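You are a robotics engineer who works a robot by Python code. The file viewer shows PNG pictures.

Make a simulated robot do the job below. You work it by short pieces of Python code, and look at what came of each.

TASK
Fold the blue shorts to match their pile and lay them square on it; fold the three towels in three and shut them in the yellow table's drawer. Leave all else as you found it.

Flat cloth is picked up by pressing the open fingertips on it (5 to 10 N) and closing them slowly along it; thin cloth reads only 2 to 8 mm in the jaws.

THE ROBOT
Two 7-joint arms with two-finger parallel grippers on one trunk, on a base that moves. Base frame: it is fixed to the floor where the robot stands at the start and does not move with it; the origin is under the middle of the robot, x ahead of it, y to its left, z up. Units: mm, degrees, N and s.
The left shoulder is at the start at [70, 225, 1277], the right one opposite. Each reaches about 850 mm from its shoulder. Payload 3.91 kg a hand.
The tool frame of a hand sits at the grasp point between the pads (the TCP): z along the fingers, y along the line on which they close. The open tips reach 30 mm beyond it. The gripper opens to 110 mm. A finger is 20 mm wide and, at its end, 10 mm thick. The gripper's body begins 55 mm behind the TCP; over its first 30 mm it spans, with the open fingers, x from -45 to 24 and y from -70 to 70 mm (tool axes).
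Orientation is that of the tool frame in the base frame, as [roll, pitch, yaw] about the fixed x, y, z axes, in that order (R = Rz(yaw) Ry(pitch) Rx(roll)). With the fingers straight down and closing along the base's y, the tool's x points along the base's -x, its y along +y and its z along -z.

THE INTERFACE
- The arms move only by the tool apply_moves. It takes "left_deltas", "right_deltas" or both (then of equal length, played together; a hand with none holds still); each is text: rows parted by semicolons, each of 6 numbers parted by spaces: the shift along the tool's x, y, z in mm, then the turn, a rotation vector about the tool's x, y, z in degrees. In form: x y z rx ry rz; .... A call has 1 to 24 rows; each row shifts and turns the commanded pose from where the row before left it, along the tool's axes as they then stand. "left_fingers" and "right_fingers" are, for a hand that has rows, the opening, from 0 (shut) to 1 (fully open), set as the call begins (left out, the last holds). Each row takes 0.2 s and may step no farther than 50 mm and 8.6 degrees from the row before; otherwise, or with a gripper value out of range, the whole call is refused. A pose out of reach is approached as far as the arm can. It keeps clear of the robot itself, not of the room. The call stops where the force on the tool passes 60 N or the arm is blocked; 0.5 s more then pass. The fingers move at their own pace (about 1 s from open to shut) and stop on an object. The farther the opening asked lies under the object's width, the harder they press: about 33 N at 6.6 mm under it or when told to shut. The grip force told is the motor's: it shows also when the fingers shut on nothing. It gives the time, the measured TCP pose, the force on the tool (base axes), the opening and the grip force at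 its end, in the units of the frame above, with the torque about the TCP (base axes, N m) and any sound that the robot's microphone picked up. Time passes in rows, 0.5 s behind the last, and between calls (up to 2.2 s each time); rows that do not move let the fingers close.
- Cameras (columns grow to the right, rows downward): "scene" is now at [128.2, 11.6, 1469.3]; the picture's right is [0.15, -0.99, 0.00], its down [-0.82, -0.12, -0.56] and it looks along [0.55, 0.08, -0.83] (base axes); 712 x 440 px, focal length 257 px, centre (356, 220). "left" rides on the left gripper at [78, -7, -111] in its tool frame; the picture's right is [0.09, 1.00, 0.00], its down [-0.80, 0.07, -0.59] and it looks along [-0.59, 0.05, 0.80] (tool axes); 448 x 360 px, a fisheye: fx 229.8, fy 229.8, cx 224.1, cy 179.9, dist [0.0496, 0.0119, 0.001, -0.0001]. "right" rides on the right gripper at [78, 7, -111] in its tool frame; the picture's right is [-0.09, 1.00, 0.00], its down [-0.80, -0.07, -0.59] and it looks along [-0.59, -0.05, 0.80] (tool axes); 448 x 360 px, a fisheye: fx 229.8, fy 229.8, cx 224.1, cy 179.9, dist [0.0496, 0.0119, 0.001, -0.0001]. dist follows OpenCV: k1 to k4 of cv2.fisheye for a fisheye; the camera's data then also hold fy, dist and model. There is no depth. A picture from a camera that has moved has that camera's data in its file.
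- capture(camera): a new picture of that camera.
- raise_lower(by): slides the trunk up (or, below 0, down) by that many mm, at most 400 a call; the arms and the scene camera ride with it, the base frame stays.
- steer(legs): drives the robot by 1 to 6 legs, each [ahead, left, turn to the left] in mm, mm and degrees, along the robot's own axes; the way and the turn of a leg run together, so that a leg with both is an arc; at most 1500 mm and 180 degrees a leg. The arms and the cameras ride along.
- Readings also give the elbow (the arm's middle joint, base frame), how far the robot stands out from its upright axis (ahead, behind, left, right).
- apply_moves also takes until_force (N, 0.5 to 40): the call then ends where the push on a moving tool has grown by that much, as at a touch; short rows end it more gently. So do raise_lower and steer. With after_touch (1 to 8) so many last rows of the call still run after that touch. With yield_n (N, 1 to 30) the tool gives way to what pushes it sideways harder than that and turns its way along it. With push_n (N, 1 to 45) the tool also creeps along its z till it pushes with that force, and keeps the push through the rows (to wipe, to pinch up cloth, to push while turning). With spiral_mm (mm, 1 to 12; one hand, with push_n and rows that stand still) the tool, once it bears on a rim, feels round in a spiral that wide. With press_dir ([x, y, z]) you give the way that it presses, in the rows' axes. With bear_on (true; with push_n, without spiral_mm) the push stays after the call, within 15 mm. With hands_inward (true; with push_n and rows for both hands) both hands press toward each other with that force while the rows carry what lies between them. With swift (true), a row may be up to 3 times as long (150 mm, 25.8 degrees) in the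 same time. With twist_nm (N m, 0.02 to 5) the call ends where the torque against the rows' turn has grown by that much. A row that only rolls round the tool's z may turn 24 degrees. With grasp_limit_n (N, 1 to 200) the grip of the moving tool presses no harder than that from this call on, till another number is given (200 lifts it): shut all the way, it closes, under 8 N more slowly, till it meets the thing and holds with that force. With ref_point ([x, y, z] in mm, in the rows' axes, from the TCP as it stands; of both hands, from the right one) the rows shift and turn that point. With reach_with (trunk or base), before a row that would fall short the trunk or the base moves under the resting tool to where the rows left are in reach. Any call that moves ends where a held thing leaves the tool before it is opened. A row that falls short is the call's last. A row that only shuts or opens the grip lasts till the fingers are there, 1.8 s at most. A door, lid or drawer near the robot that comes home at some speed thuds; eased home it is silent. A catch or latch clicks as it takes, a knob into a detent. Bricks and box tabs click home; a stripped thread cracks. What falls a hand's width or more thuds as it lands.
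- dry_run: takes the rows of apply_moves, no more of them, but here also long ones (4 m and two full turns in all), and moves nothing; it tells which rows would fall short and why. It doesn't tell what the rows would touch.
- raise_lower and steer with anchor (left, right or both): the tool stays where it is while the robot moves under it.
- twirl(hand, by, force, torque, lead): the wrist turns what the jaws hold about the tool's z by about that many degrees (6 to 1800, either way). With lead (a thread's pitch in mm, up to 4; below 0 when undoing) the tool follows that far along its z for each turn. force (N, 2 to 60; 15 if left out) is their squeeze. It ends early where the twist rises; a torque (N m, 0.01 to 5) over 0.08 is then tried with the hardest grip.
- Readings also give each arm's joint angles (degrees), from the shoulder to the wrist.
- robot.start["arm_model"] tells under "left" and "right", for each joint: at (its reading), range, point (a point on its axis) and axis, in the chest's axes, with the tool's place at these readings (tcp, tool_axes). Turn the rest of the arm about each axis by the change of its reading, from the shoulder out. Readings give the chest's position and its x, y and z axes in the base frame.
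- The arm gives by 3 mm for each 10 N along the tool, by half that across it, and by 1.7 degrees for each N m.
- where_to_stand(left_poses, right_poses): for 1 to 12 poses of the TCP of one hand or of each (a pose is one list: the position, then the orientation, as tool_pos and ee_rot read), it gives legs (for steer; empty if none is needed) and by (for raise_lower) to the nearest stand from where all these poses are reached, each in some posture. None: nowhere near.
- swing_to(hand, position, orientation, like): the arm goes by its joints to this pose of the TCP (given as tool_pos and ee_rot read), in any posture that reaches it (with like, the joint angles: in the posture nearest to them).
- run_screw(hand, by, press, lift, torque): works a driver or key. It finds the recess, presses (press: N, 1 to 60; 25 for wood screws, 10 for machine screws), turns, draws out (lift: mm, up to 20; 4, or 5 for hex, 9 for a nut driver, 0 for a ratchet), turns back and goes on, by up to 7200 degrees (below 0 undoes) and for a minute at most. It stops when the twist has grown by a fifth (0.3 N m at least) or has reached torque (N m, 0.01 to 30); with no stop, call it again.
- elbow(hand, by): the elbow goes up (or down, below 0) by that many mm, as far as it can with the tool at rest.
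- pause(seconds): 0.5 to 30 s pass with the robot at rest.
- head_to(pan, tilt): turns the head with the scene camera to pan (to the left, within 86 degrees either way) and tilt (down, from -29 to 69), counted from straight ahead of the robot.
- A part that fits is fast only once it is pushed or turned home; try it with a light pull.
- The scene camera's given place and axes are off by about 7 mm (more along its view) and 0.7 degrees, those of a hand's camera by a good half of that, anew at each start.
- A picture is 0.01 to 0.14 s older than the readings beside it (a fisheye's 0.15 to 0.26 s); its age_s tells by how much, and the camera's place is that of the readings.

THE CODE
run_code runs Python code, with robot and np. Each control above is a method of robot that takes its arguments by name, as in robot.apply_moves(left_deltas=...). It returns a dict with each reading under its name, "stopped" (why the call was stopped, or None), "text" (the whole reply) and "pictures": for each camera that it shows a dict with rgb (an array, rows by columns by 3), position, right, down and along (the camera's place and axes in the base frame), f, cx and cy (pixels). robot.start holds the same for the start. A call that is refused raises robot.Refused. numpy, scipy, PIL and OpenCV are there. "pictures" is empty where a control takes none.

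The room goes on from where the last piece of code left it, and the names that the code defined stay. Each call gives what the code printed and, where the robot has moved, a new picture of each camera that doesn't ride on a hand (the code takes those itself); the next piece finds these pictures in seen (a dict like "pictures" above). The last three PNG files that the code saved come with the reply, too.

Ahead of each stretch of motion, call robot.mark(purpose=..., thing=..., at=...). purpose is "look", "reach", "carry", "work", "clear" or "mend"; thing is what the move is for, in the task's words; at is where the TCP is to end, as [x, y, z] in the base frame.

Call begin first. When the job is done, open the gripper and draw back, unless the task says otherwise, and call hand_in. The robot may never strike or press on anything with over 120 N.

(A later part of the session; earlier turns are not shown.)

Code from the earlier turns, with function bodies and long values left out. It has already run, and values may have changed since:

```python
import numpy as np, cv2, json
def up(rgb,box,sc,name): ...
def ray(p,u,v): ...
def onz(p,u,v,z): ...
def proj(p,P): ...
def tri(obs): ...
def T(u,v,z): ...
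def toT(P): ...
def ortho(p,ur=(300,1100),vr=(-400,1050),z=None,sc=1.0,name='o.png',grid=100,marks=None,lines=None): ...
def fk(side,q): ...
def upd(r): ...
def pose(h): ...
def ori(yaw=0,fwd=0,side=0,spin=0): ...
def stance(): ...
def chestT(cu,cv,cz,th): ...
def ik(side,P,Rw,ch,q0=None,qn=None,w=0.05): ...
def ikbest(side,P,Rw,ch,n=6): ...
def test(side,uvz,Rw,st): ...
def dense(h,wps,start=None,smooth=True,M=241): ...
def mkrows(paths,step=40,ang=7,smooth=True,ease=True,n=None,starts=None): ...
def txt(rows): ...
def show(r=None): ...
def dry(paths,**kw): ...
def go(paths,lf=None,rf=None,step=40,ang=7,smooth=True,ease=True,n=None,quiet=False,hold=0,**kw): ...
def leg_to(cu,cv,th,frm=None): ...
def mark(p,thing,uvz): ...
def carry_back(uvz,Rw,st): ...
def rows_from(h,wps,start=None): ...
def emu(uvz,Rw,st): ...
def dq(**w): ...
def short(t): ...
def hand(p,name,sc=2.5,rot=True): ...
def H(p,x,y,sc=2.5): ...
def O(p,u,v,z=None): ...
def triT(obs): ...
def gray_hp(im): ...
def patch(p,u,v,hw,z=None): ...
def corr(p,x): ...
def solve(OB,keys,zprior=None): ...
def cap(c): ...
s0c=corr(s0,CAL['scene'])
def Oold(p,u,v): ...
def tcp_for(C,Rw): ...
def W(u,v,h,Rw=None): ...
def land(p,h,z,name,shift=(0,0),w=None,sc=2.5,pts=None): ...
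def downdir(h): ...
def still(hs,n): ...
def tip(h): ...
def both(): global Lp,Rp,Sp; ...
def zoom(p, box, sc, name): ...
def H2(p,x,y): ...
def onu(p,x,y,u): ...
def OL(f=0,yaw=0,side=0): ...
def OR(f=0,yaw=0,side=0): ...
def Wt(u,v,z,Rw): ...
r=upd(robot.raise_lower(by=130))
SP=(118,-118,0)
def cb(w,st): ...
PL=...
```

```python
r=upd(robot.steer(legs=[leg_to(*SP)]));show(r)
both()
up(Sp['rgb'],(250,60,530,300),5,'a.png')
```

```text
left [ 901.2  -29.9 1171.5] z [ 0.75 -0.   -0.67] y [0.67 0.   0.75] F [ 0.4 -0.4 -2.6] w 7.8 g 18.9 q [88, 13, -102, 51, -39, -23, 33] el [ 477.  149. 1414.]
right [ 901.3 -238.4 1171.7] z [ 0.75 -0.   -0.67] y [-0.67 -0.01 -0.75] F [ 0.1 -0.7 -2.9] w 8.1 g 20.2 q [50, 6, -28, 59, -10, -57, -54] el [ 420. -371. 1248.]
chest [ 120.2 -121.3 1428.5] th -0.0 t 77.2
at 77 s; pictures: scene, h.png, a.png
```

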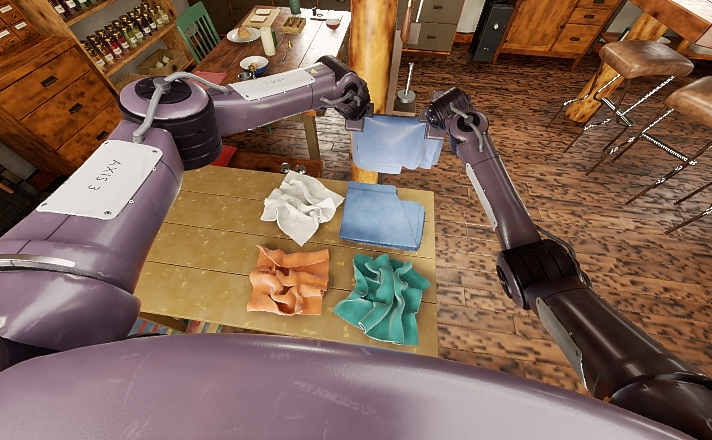

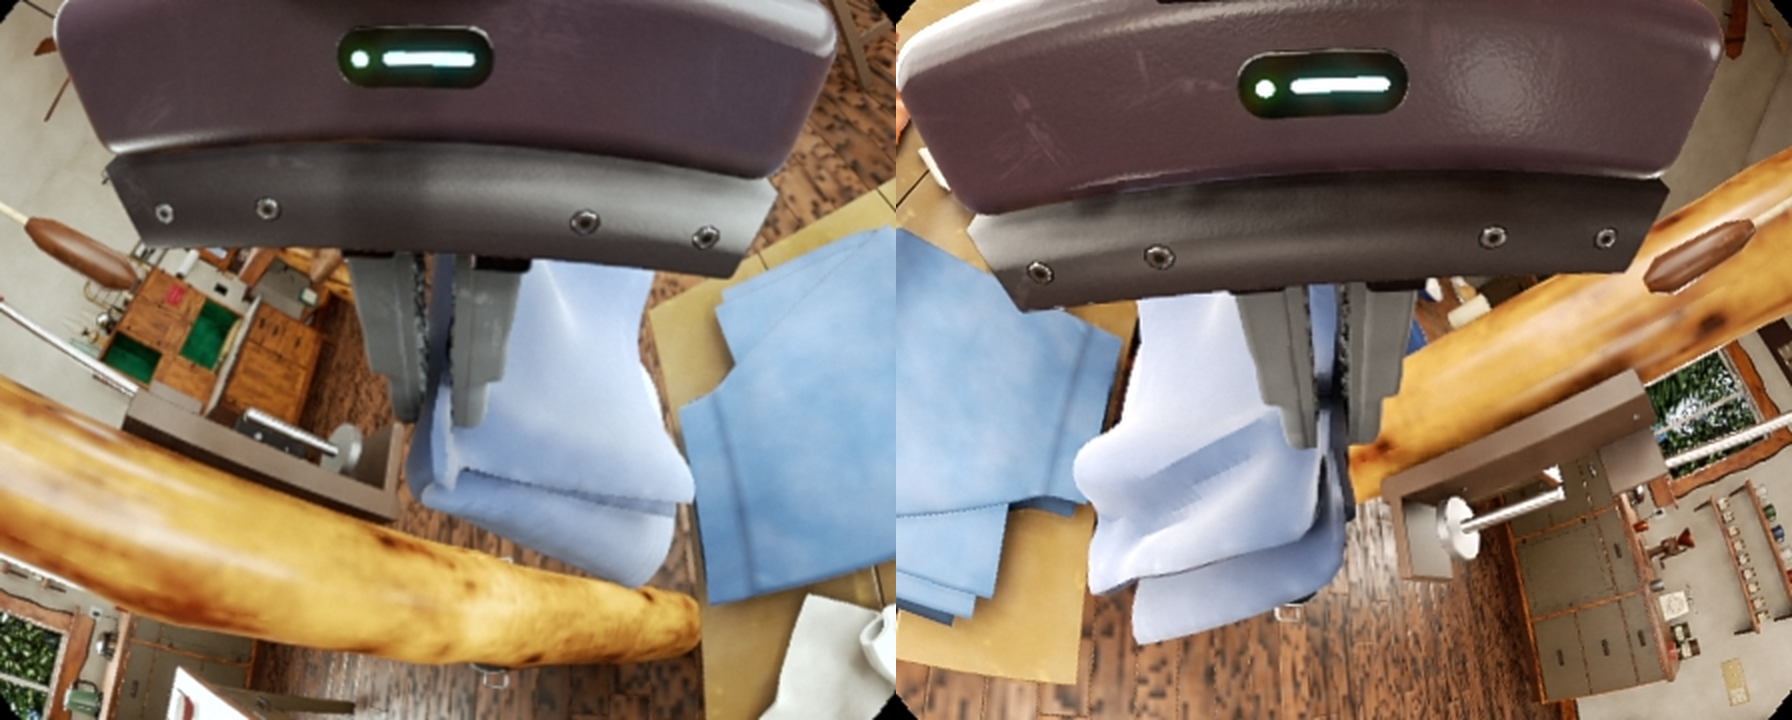

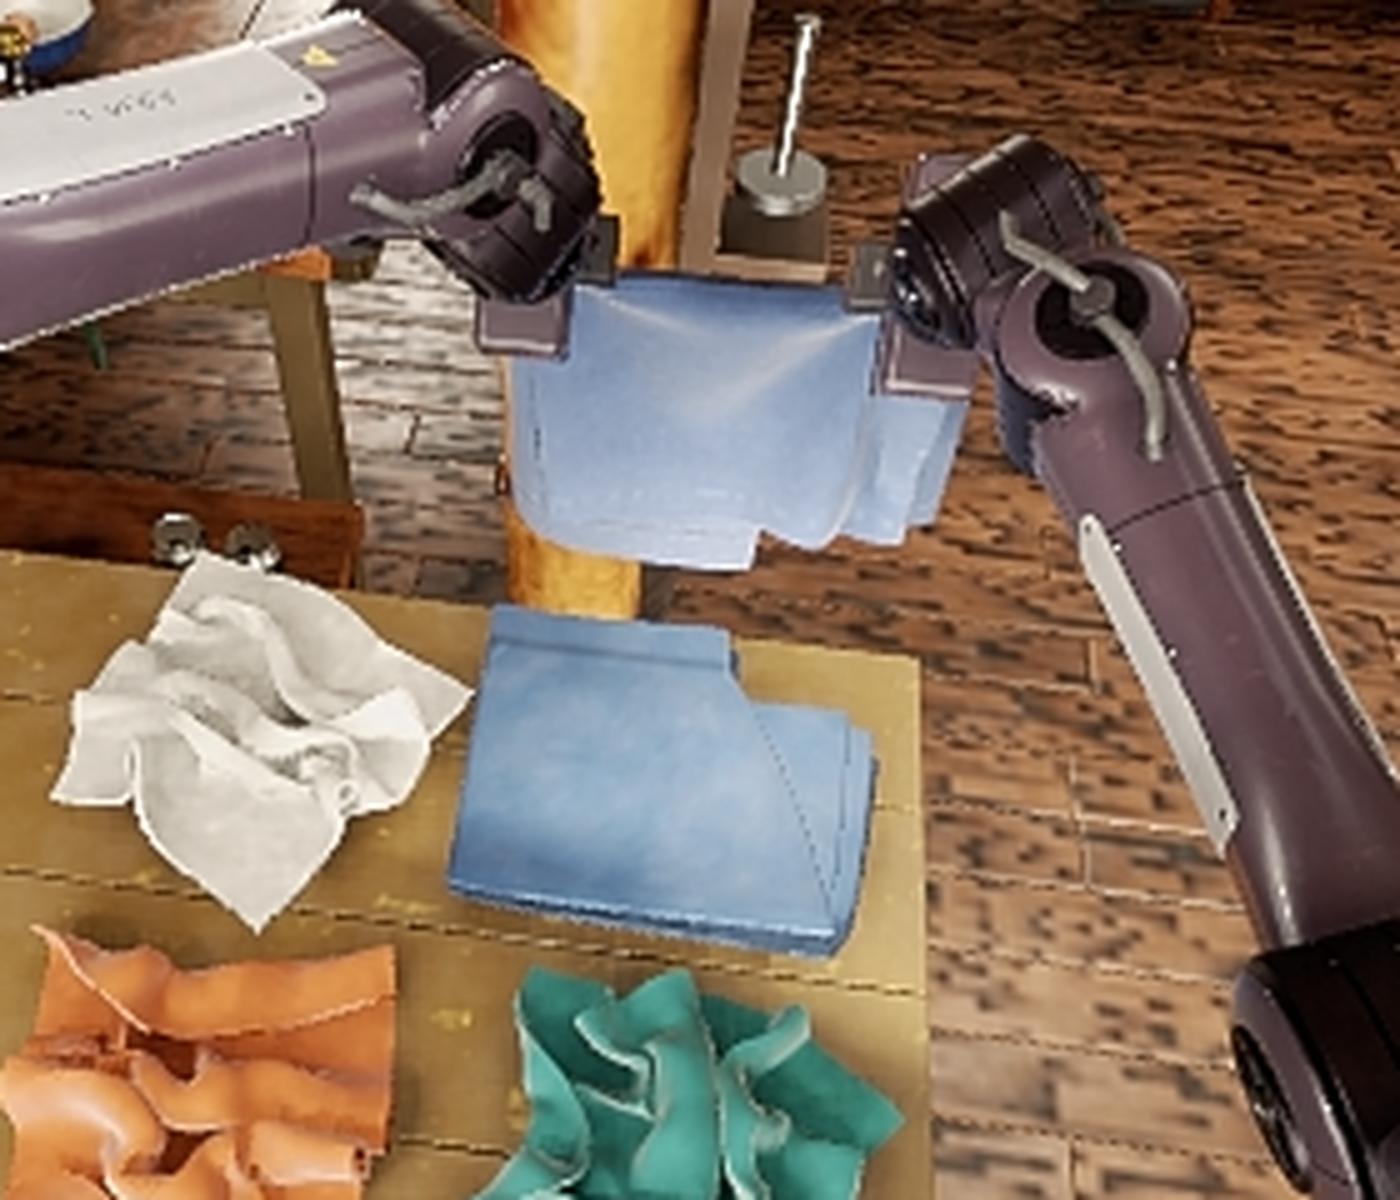

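```python
print('cord handle tip',triT([H2(Lp,135,283),H2(Rp,1648-896,283)]),'top',triT([H2(Lp,28,222),H2(Rp,1750-896,228)]))
print('waist end L',triT([H2(Lp,640,585),(Sp,250+528/5,60+528/5)]))
print('waist end R',triT([H2(Rp,1138-896,643),(Sp,250+752/5,60+570/5)]))
print('hem end L',triT([H2(Lp,692,502),(Sp,250+545/5,60+515/5)]))
print('hem end R',triT([H2(Rp,1093-896,595),(Sp,250+905/5,60+542/5)]))
print('pile waist L',triT([H2(Lp,710,604),(Sp,250+494/5,60+606/5)]),'R',triT([H2(Lp,679,408),H2(Rp,1090-896,503),(Sp,250+729/5,60+630/5)]))
print('pile hem',triT([H2(Lp,716,306),H2(Rp,996-896,598),(Sp,250+848/5,60+712/5)]))
print('pile near L',triT([(s0c,*proj(s0c,T(686,6,826))),(Sp,250+452/5,60+878/5)]),'near R',triT([(s0c,*proj(s0c,T(683,-266,826))),(Sp,250+832/5,60+926/5)]))
ortho(Sp,ur=(620,1000),vr=(-360,60),z=828,sc=2.5,grid=50,name='o.png');
Spile=Sp;Lpile=Lp;Rpile=Rp
print(tip('left'),tip('right'))
```

```text
cord handle tip (array([1098.6, -128.5, 1285.9]), [0.2, 0.2]) top (array([1100.4, -128.7, 1370.8]), [1.8, 1.8])
waist end L (array([985.8,  -8.1, 882.1]), [1.1, 1.1])
waist end R (array([1049. , -246.9,  775.7]), [51.9, 51.9])
hem end L (array([898.5, -32.2, 983.7]), [1.3, 1.3])
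hem end R (array([ 903.8, -280. ,  988.2]), [2.0, 2.0])
pile waist L (array([944.9,  11.8, 831.9]), [2.8, 2.8]) R (array([ 945.1, -179.7,  833.8]), [1.2, 1.7, 2.4])
pile hem (array([ 877.2, -277.3,  833.4]), [1.7, 2.5, 3.7])
pile near L (array([696.5,   5.7, 813.5]), [0.6, 0.6]) near R (array([ 698.8, -270.9,  809.6]), [2.4, 2.4])
[ 923.53019974  -30.0063064  1151.50405635] [ 923.70547722 -238.56065006 1151.70451318]
at 77 s; pictures: o.png
```

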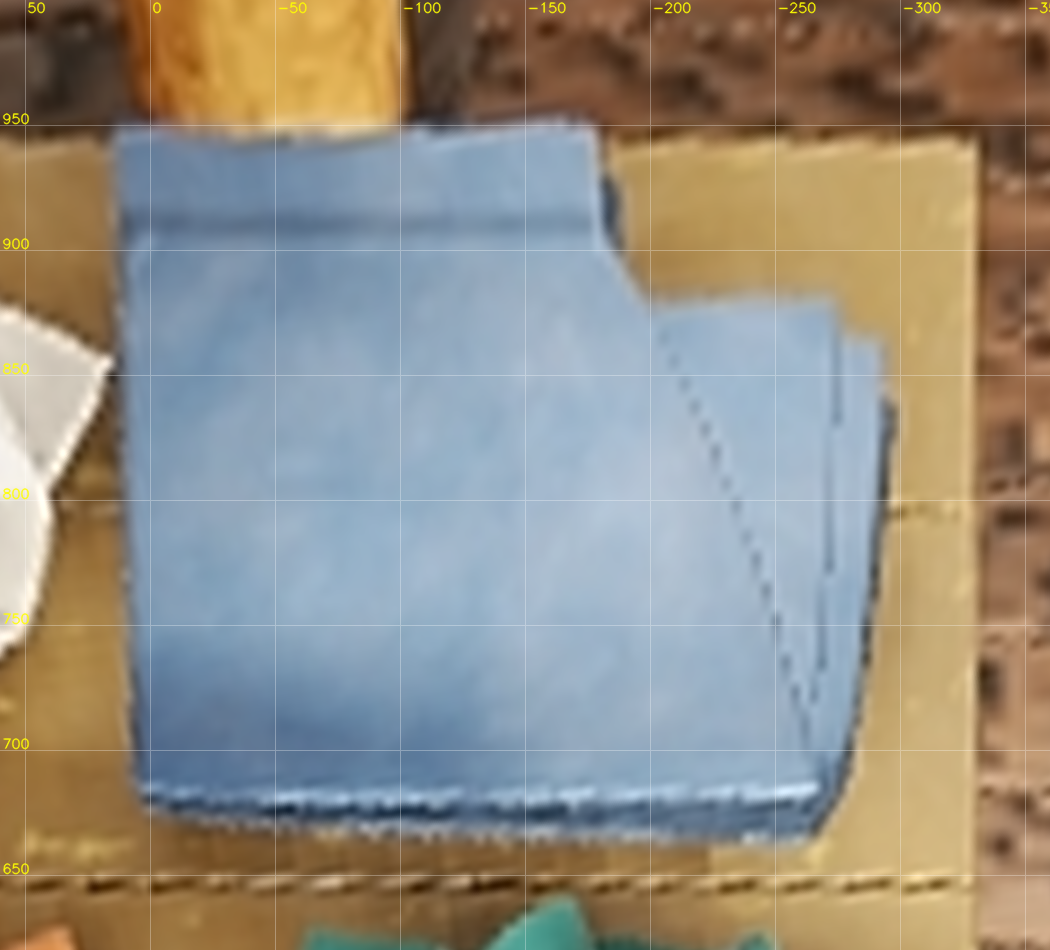

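```python
for z in (880,900,920): print(toT(onz(Sp,250+752/5,60+570/5,z)).round(),toT(onz(Sp,250+640/5,60+560/5,z)).round())
P_={'left':[Wt(955,-25,1148,OL(50))],'right':[Wt(955,-237,1148,OR(50))]}
dry(P_,step=15)
c,th=stance(); lo=(c[0],c[1],c[2]-130,th)
pts=[(955,1018),(935,997),(850,957),(705,846)]
print(short(dq(left=[emu(*Wt(u,-25,z,OL(50)),lo) for u,z in pts],right=[emu(*Wt(u,-237,z,OR(50)),lo) for u,z in pts])['text']))
go(P_,step=15,quiet=True)
r=upd(robot.raise_lower(by=-130));show(r)
both()
up(Sp['rgb'],(250,60,530,300),5,'a.png')
```

```text
[ 969. -188.  880.] [966. -99. 880.]
[ 949. -186.  900.] [ 946. -100.  900.]
[ 930. -183.  920.] [ 927. -100.  920.]
dry 4 every row is in reach
every row is in reach
left [ 931.1  -28.4 1038.7] z [ 0.77 -0.   -0.64] y [ 0.64 -0.    0.77] F [ 1.  -2.1 -3.8] w 7.8 g 19.2 q [86, 7, -104, 38, -35, -18, 28] el [ 480.  117. 1274.]
right [ 930.5 -240.1 1038.5] z [ 0.77 -0.   -0.64] y [-0.64  0.   -0.77] F [ 0.3  1.8 -2.3] w 8.1 g 19.6 q [56, 3, -30, 46, -8, -49, -55] el [ 437. -357. 1144.]
chest [ 118.6 -125.  1299.3] th -0.1 t 83.0
at 83 s; pictures: scene, h.png, a.png
```

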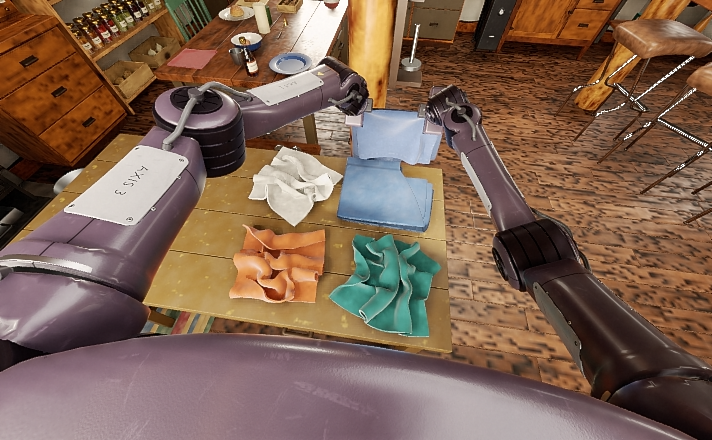

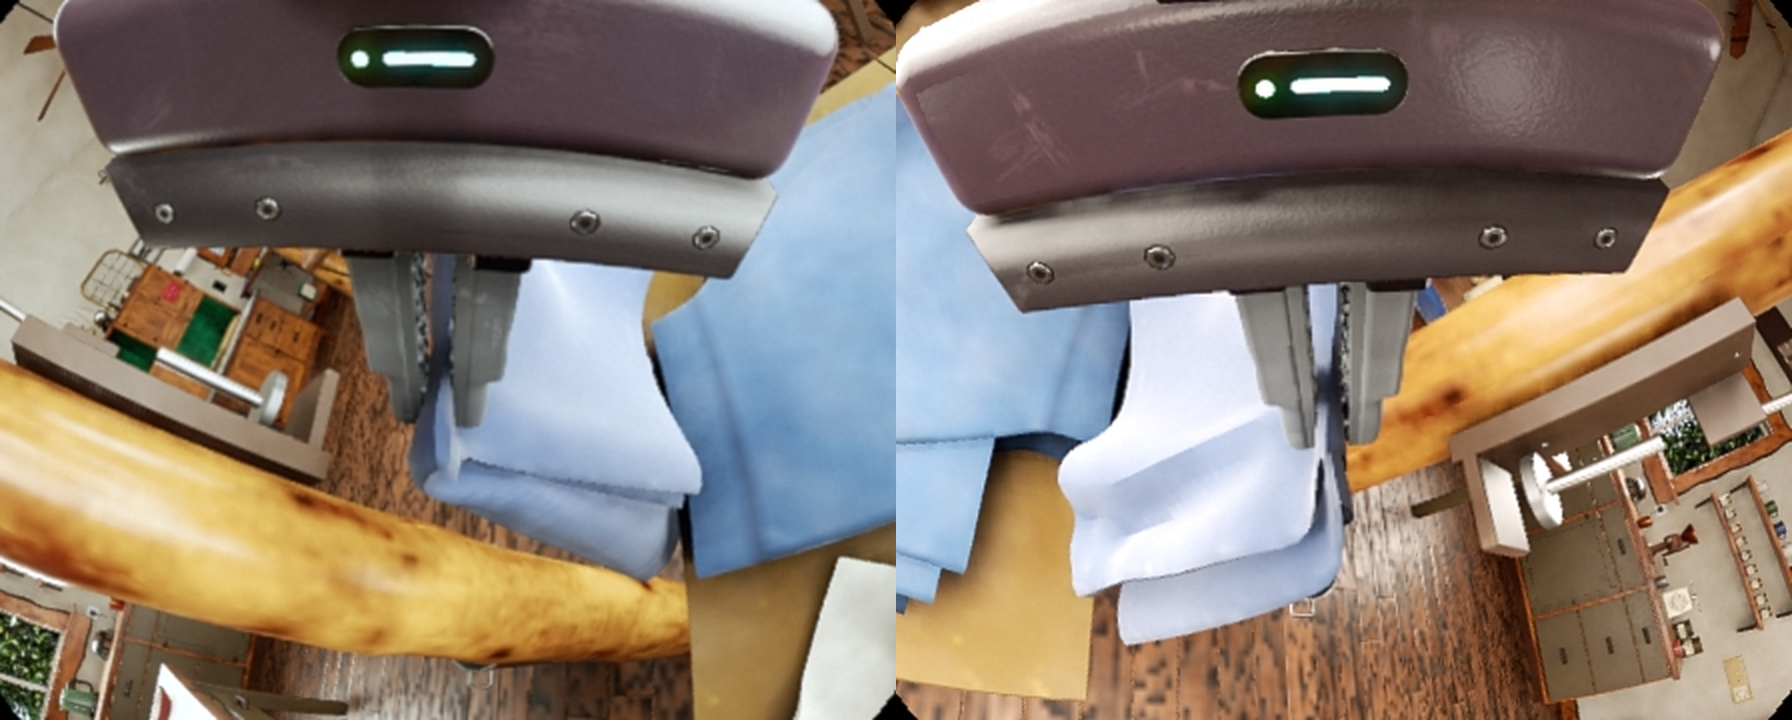

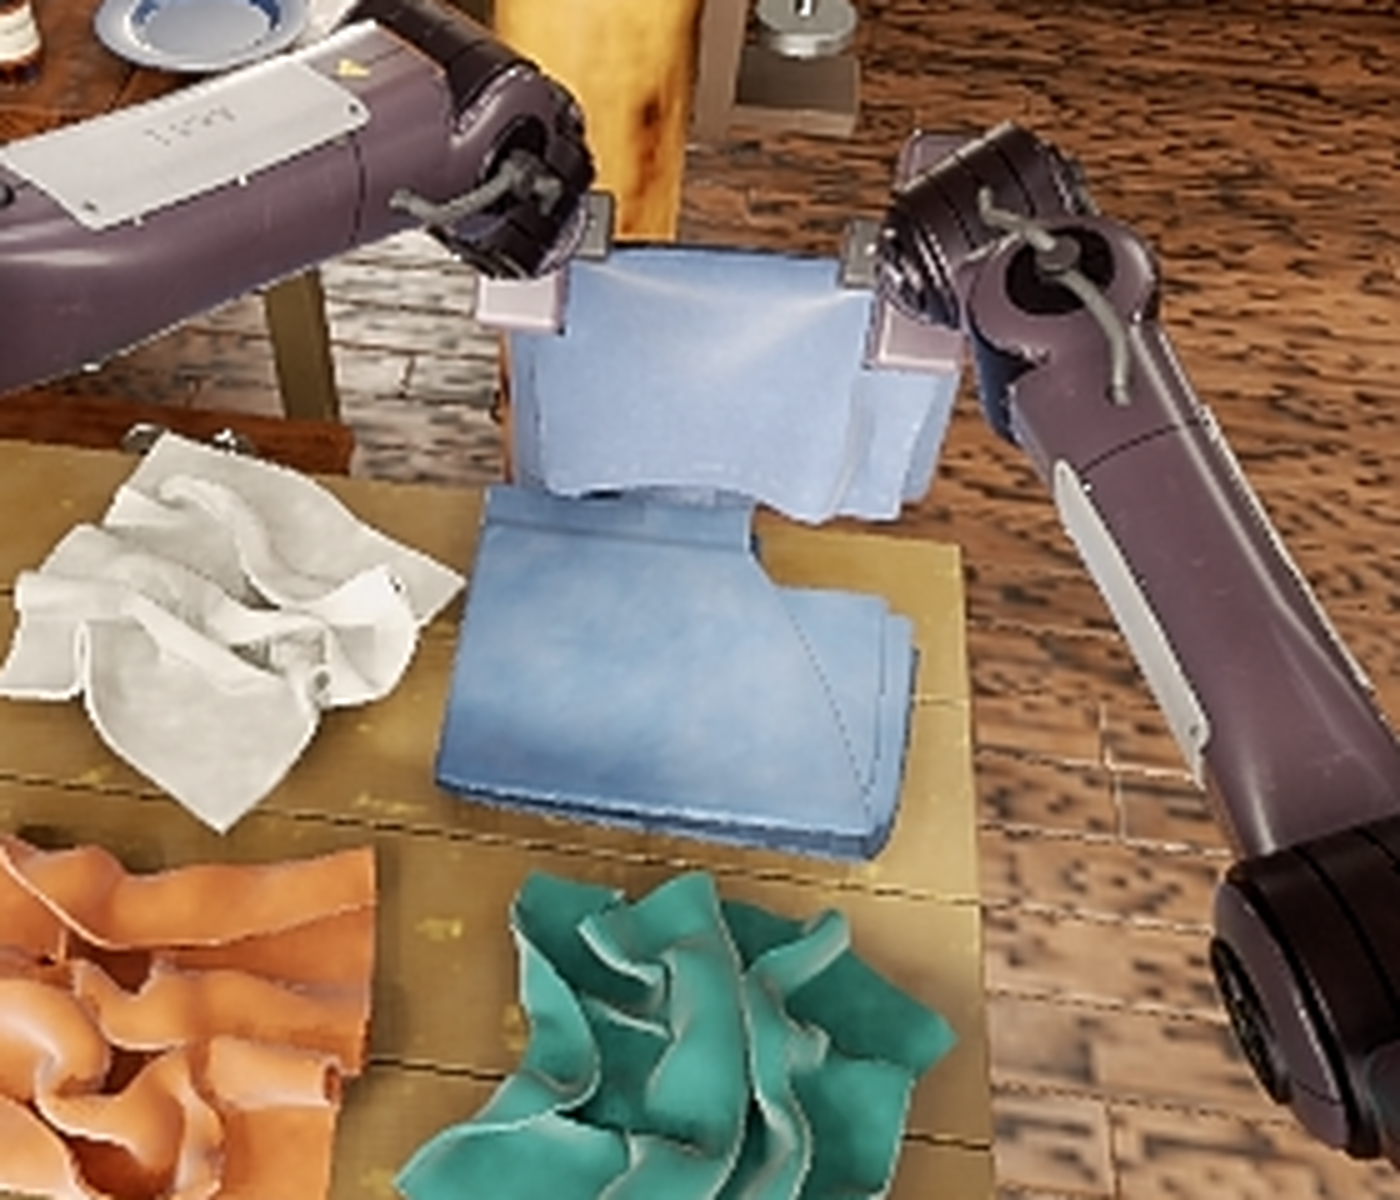

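```python
pts=[(935,997),(850,955),(790,908)]
go({'left':[Wt(u,-24,z,OL(50)) for u,z in pts],'right':[Wt(u,-236,z,OR(50)) for u,z in pts]},step=22)
both()
up(Sp['rgb'],(250,60,530,300),5,'a.png')
```

```text
left [766.1 -24.5 926.4] z [ 0.77 -0.   -0.64] y [ 0.64 -0.    0.77] F [ 1.  -2.3 -1.8] w 7.8 g 18.8 q [80, 28, -111, 84, -26, -45, 38] el [ 448.  225. 1240.]
right [ 766.6 -236.1  926.5] z [ 0.76  0.   -0.64] y [-0.64  0.01 -0.76] F [ 1.8  1.2 -2.1] w 7.8 g 19.6 q [25, 19, -40, 86, 5, -54, -49] el [ 316. -436. 1043.]
chest [ 117.2 -125.  1296.9] th -0.1 t 87.8
left joints allow a turn about the tool's z of: [240.0, -270.0] | right joints allow a turn about the tool's z of: [80.0, -240.0]
at 88 s; pictures: scene, h.png, a.png
```

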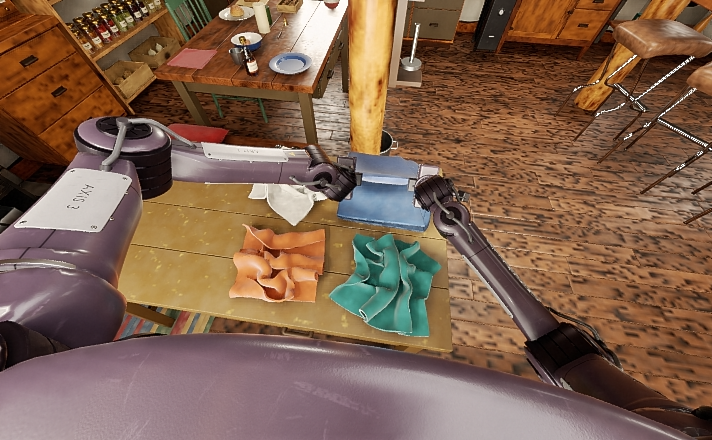

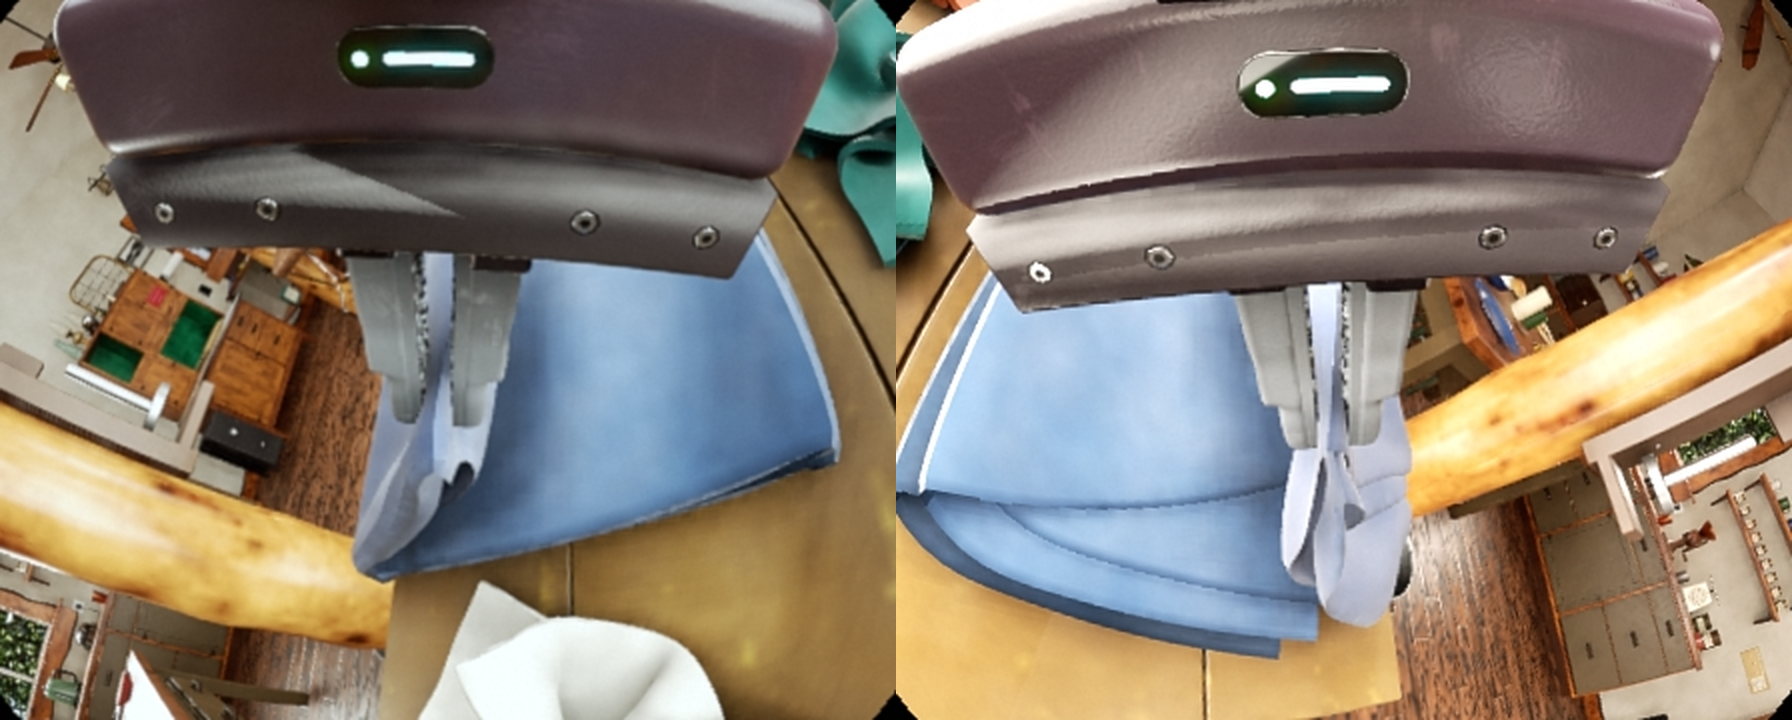

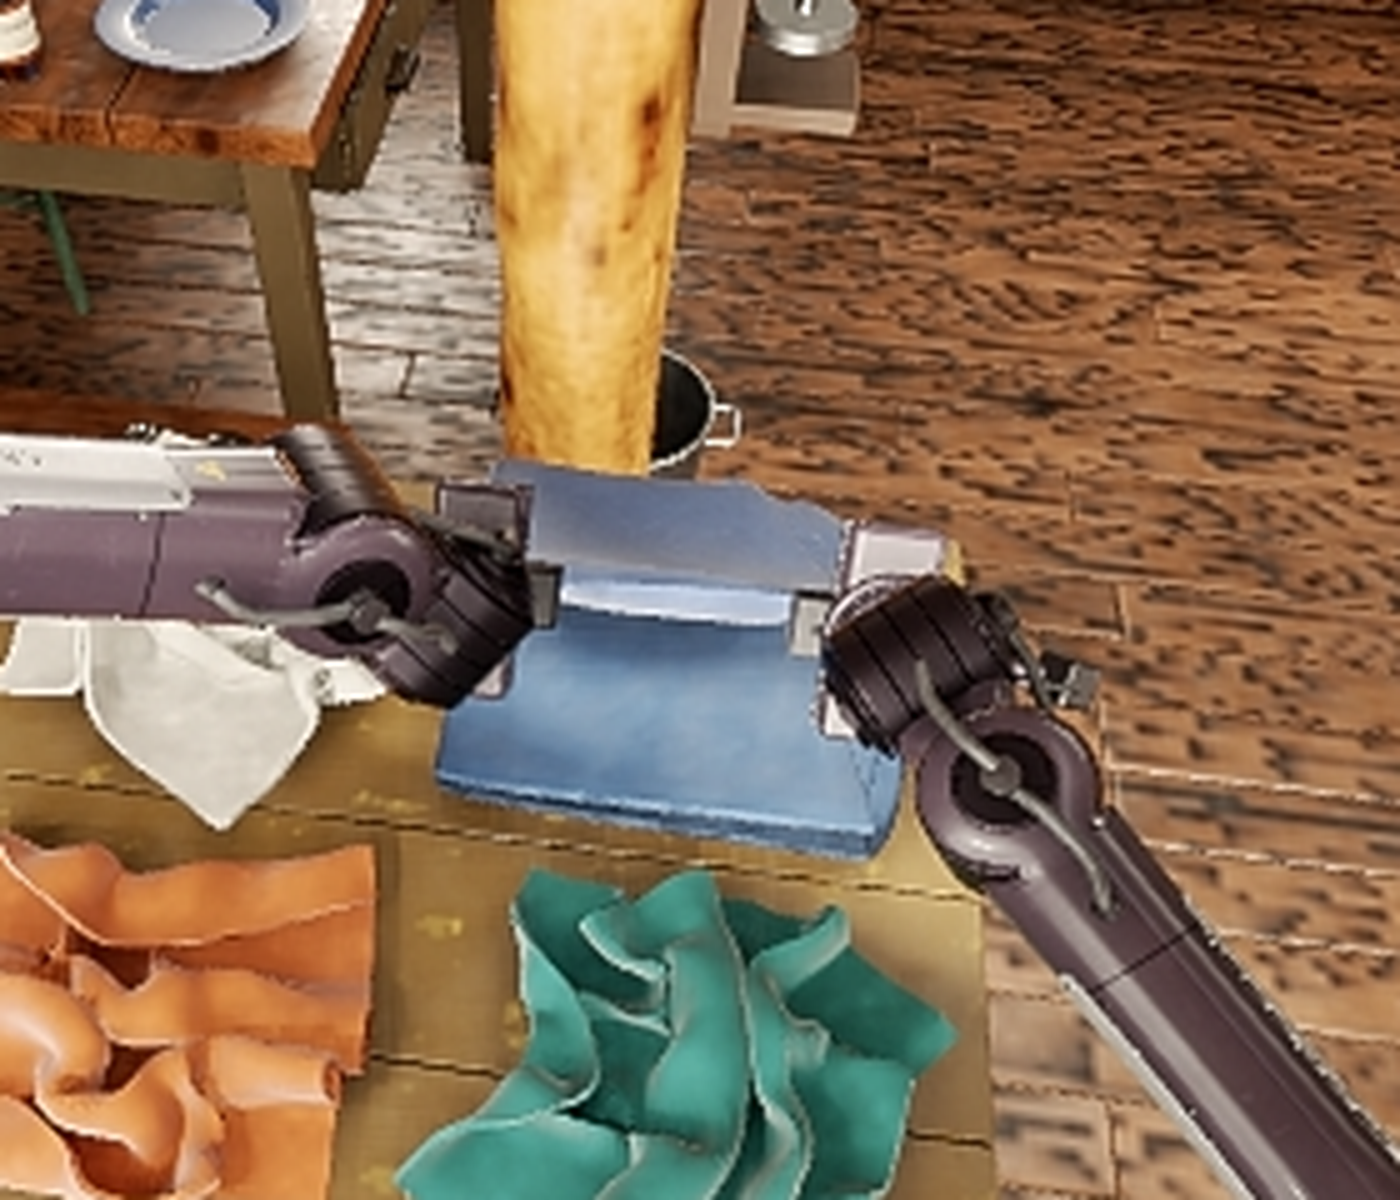

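```python
pts=[(745,872,47),(710,848,45)]
go({'left':[Wt(u,-25,z,OL(f)) for u,z,f in pts],'right':[Wt(u,-236,z,OR(f)) for u,z,f in pts]},step=18)
both()
ortho(Sp,ur=(620,1000),vr=(-360,60),z=840,sc=2.5,grid=50,name='o.png',lines=[[(680,6),(947,14),(947,-178),(905,-182),(878,-200),(878,-275),(862,-290),(680,-270),(680,6)]]);
print(tip('left'),tip('right'))
```

```text
left [689.1 -25.1 869.8] z [ 0.71 -0.   -0.7 ] y [0.7  0.01 0.71] F [ 2.2 -2.  -0.6] w 7.8 g 19.4 q [75, 30, -115, 91, -23, -50, 41] el [ 437.  236. 1220.]
right [ 688.7 -237.1  870. ] z [ 0.71  0.   -0.7 ] y [-0.7  -0.01 -0.71] F [ 2.   1.2 -1.4] w 8.1 g 20.3 q [15, 24, -45, 93, 11, -55, -50] el [ 268. -460. 1033.]
chest [ 116.1 -125.1 1298.8] th -0.1 t 89.9
left joints allow a turn about the tool's z of: [250.0, -270.0] | right joints allow a turn about the tool's z of: [100.0, -240.0]
[710.43973517 -25.12381765 848.69844817] [ 710.14507566 -237.0552361   849.01013175]
at 90 s; pictures: scene, h.png, o.png
```

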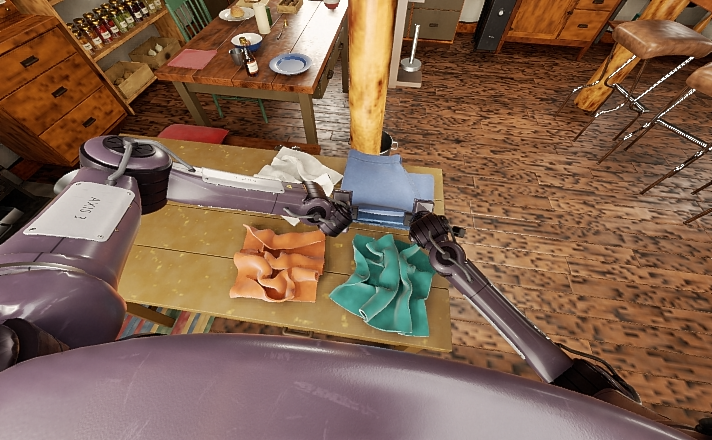

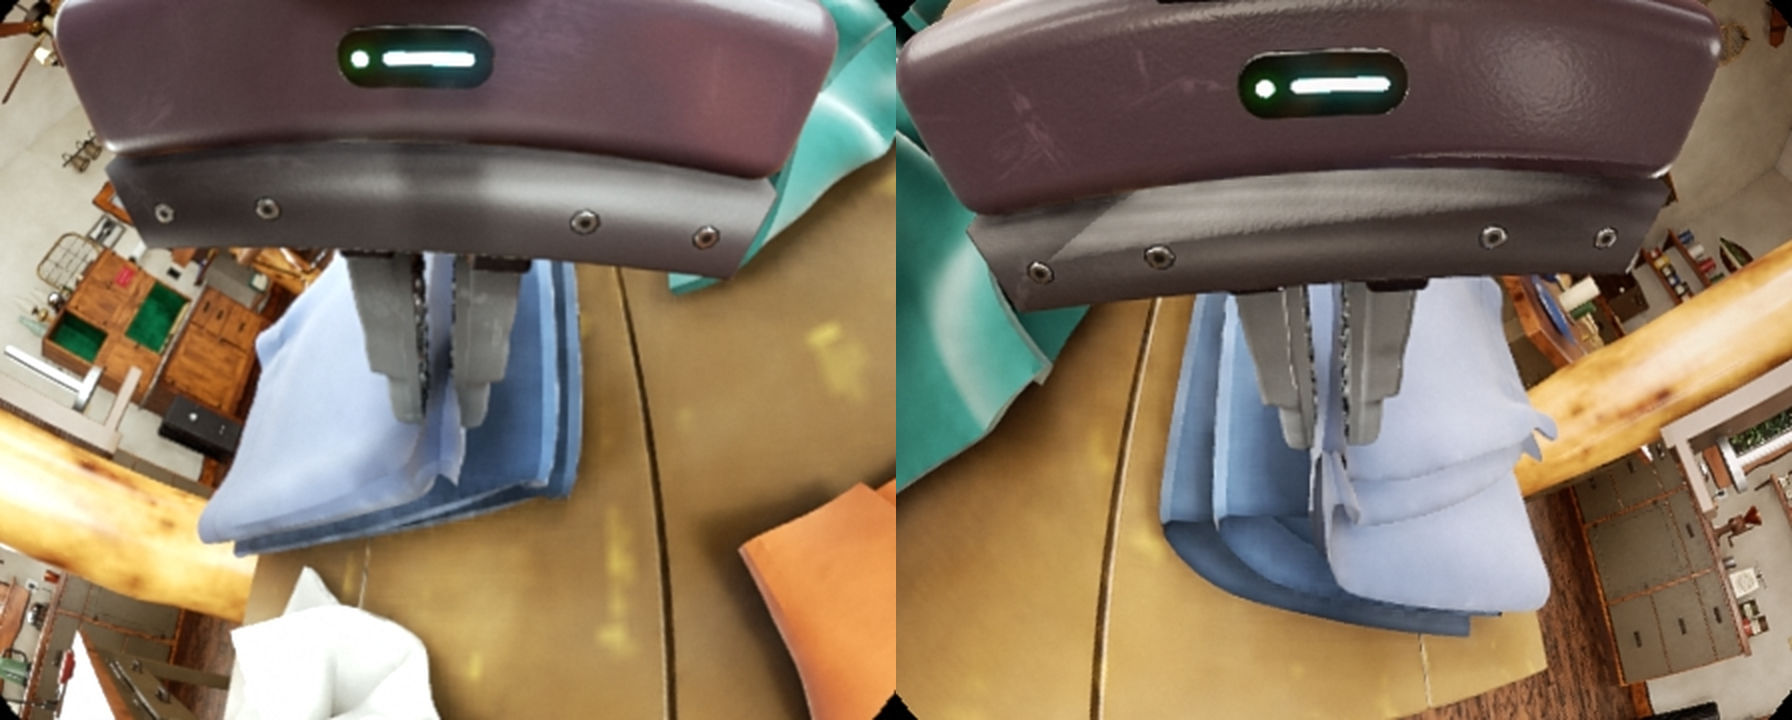

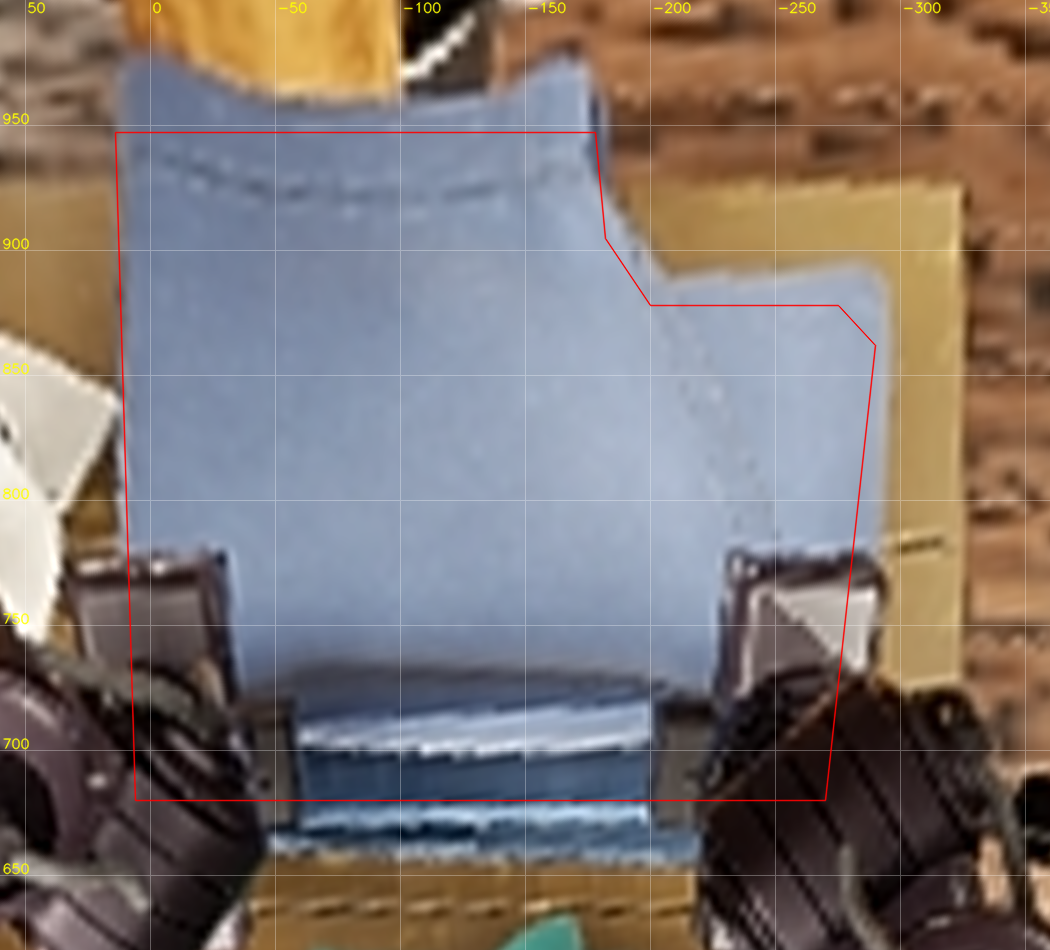

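```python
go({'left':[Wt(700,-25,848,OL(45))],'right':[Wt(700,-236,848,OR(45))]},step=8,quiet=True)
mark('clear','blue shorts',Wt(620,-25,930,OL(45))[0])
r=upd(robot.apply_moves(**still(['left','right'],1),left_fingers=24/110,right_fingers=24/110));show(r)
go({'left':[Wt(672,-25,862,OL(45)),Wt(645,-25,890,OL(45))],'right':[Wt(672,-236,862,OR(45)),Wt(645,-236,890,OR(45))]},step=15)
both()
PILE=[[(680,6),(947,14),(947,-178),(905,-182),(878,-200),(878,-275),(862,-290),(680,-270),(680,6)]]
ortho(Sp,ur=(620,1000),vr=(-360,60),z=840,sc=2.5,grid=50,name='o.png',lines=PILE);
```

```text
left [679.5 -24.4 867.9] z [ 0.7   0.   -0.71] y [0.71 0.   0.7 ] F [ 0.5  1.2 -0.7] w 23.9 g 0.0 q [74, 31, -115, 93, -24, -51, 41] el [ 435.  238. 1218.]
right [ 680.1 -234.8  868.3] z [ 0.7  -0.   -0.71] y [-0.71 -0.   -0.7 ] F [-0.3 -0.7 -1.6] w 24.2 g 0.1 q [15, 24, -46, 94, 11, -56, -50] el [ 265. -460. 1032.]
chest [ 115.8 -125.1 1298.8] th -0.1 t 92.8
left joints allow a turn about the tool's z of: [250.0, -270.0] | right joints allow a turn about the tool's z of: [100.0, -250.0]
left [624.1 -24.1 911.4] z [ 0.71 -0.   -0.7 ] y [ 0.7  -0.01  0.71] F [ 2.2 -0.1  0. ] w 23.9 g 0.0 q [75, 38, -111, 109, -33, -60, 46] el [ 420.  268. 1229.]
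right [ 623.1 -236.6  910.4] z [ 0.71  0.   -0.71] y [-0.71  0.   -0.71] F [ 1.   0.3 -2. ] w 24.2 g 0.0 q [10, 32, -49, 110, 19, -63, -51] el [ 241. -498. 1044.]
chest [ 115.3 -125.1 1298.5] th -0.1 t 94.4
left joints allow a turn about the tool's z of: [260.0, -280.0] | right joints allow a turn about the tool's z of: [110.0, -260.0]
at 94 s; pictures: scene, h.png, o.png
```

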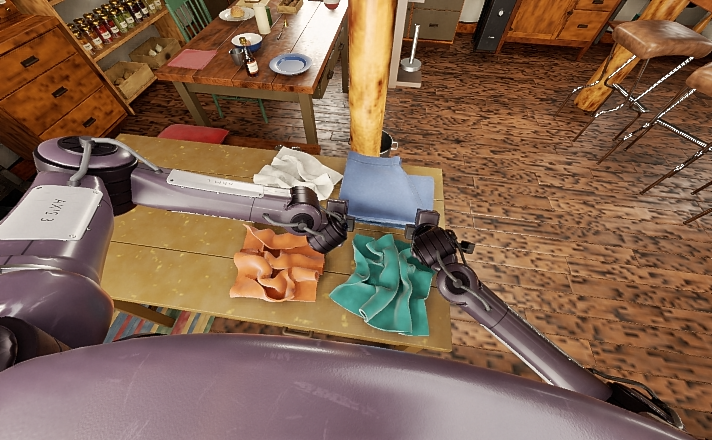

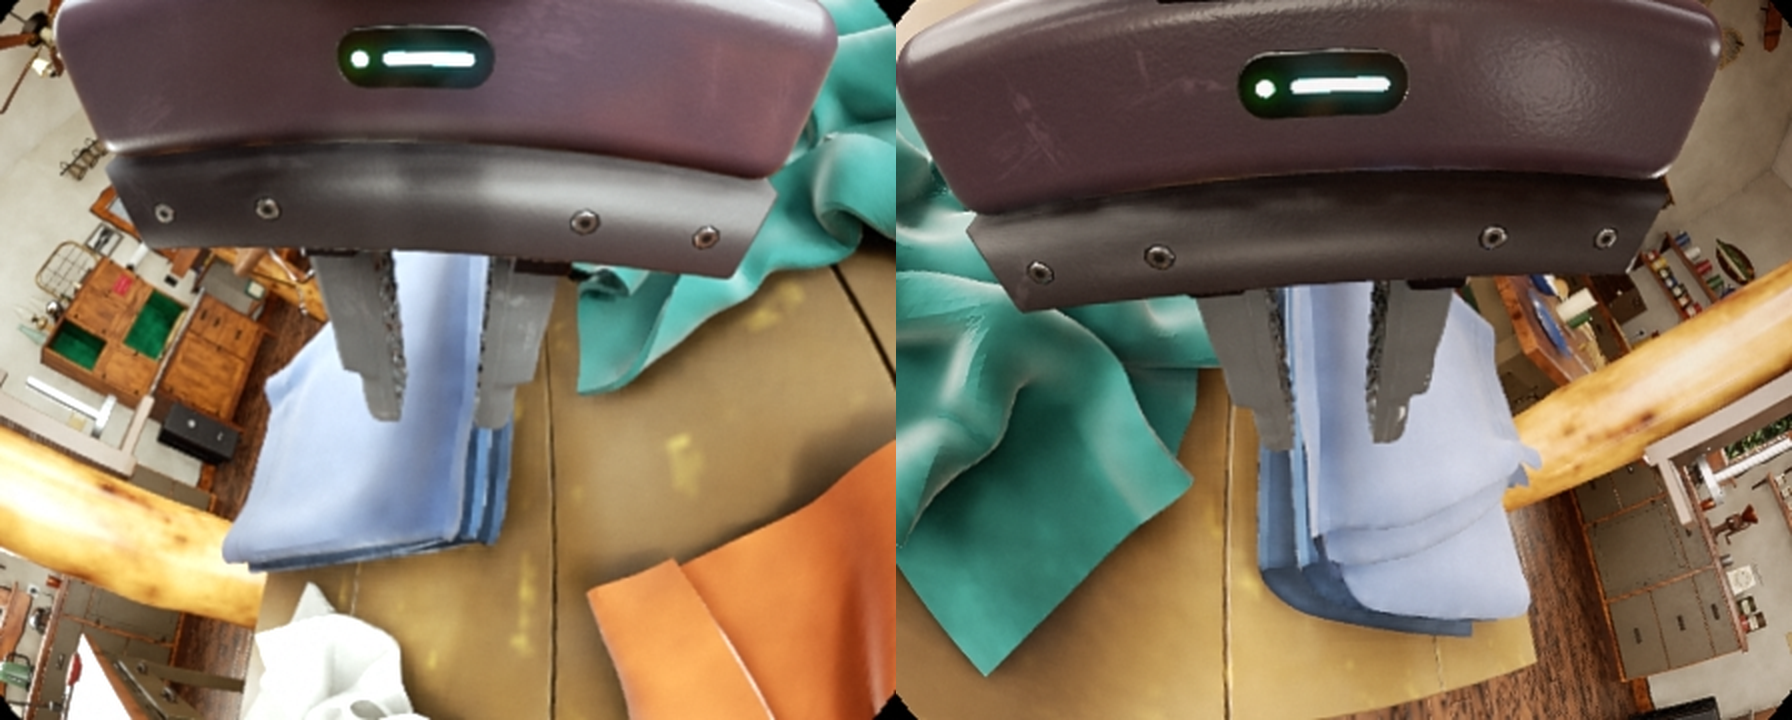

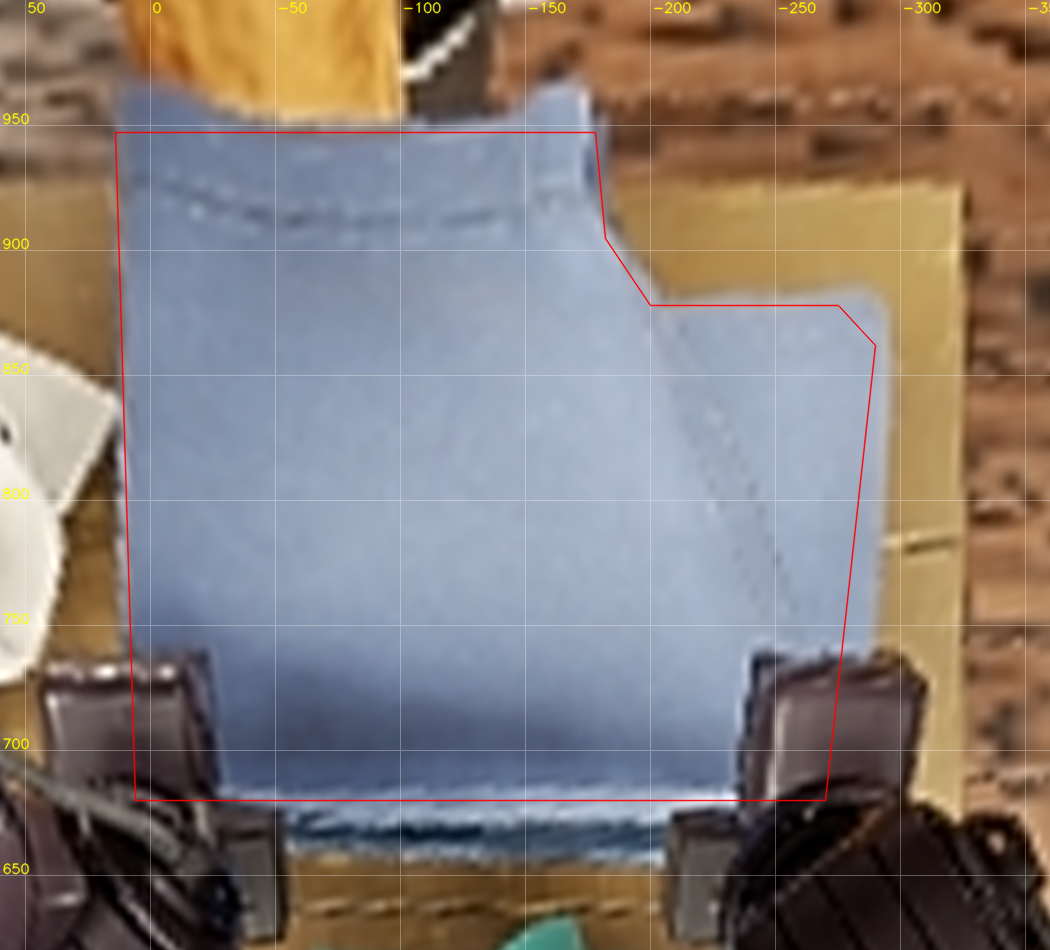

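```python
S6=Sp;L6=Lp;R6=Rp
def avg(c,n=8):
    ps=[cap(c) for _ in range(n)]; q=dict(ps[-1]); q['rgb']=np.mean([p['rgb'].astype(np.float32) for p in ps],0).round().astype(np.uint8); return q
S6=avg('scene')
up(S6['rgb'],(320,220,450,345),10,'a.png')
up(S6['rgb'],(220,210,340,315),11,'b.png')
up(S6['rgb'],(240,135,355,235),11,'c.png')
```

```text
at 94 s; pictures: a.png, b.png, c.png
```

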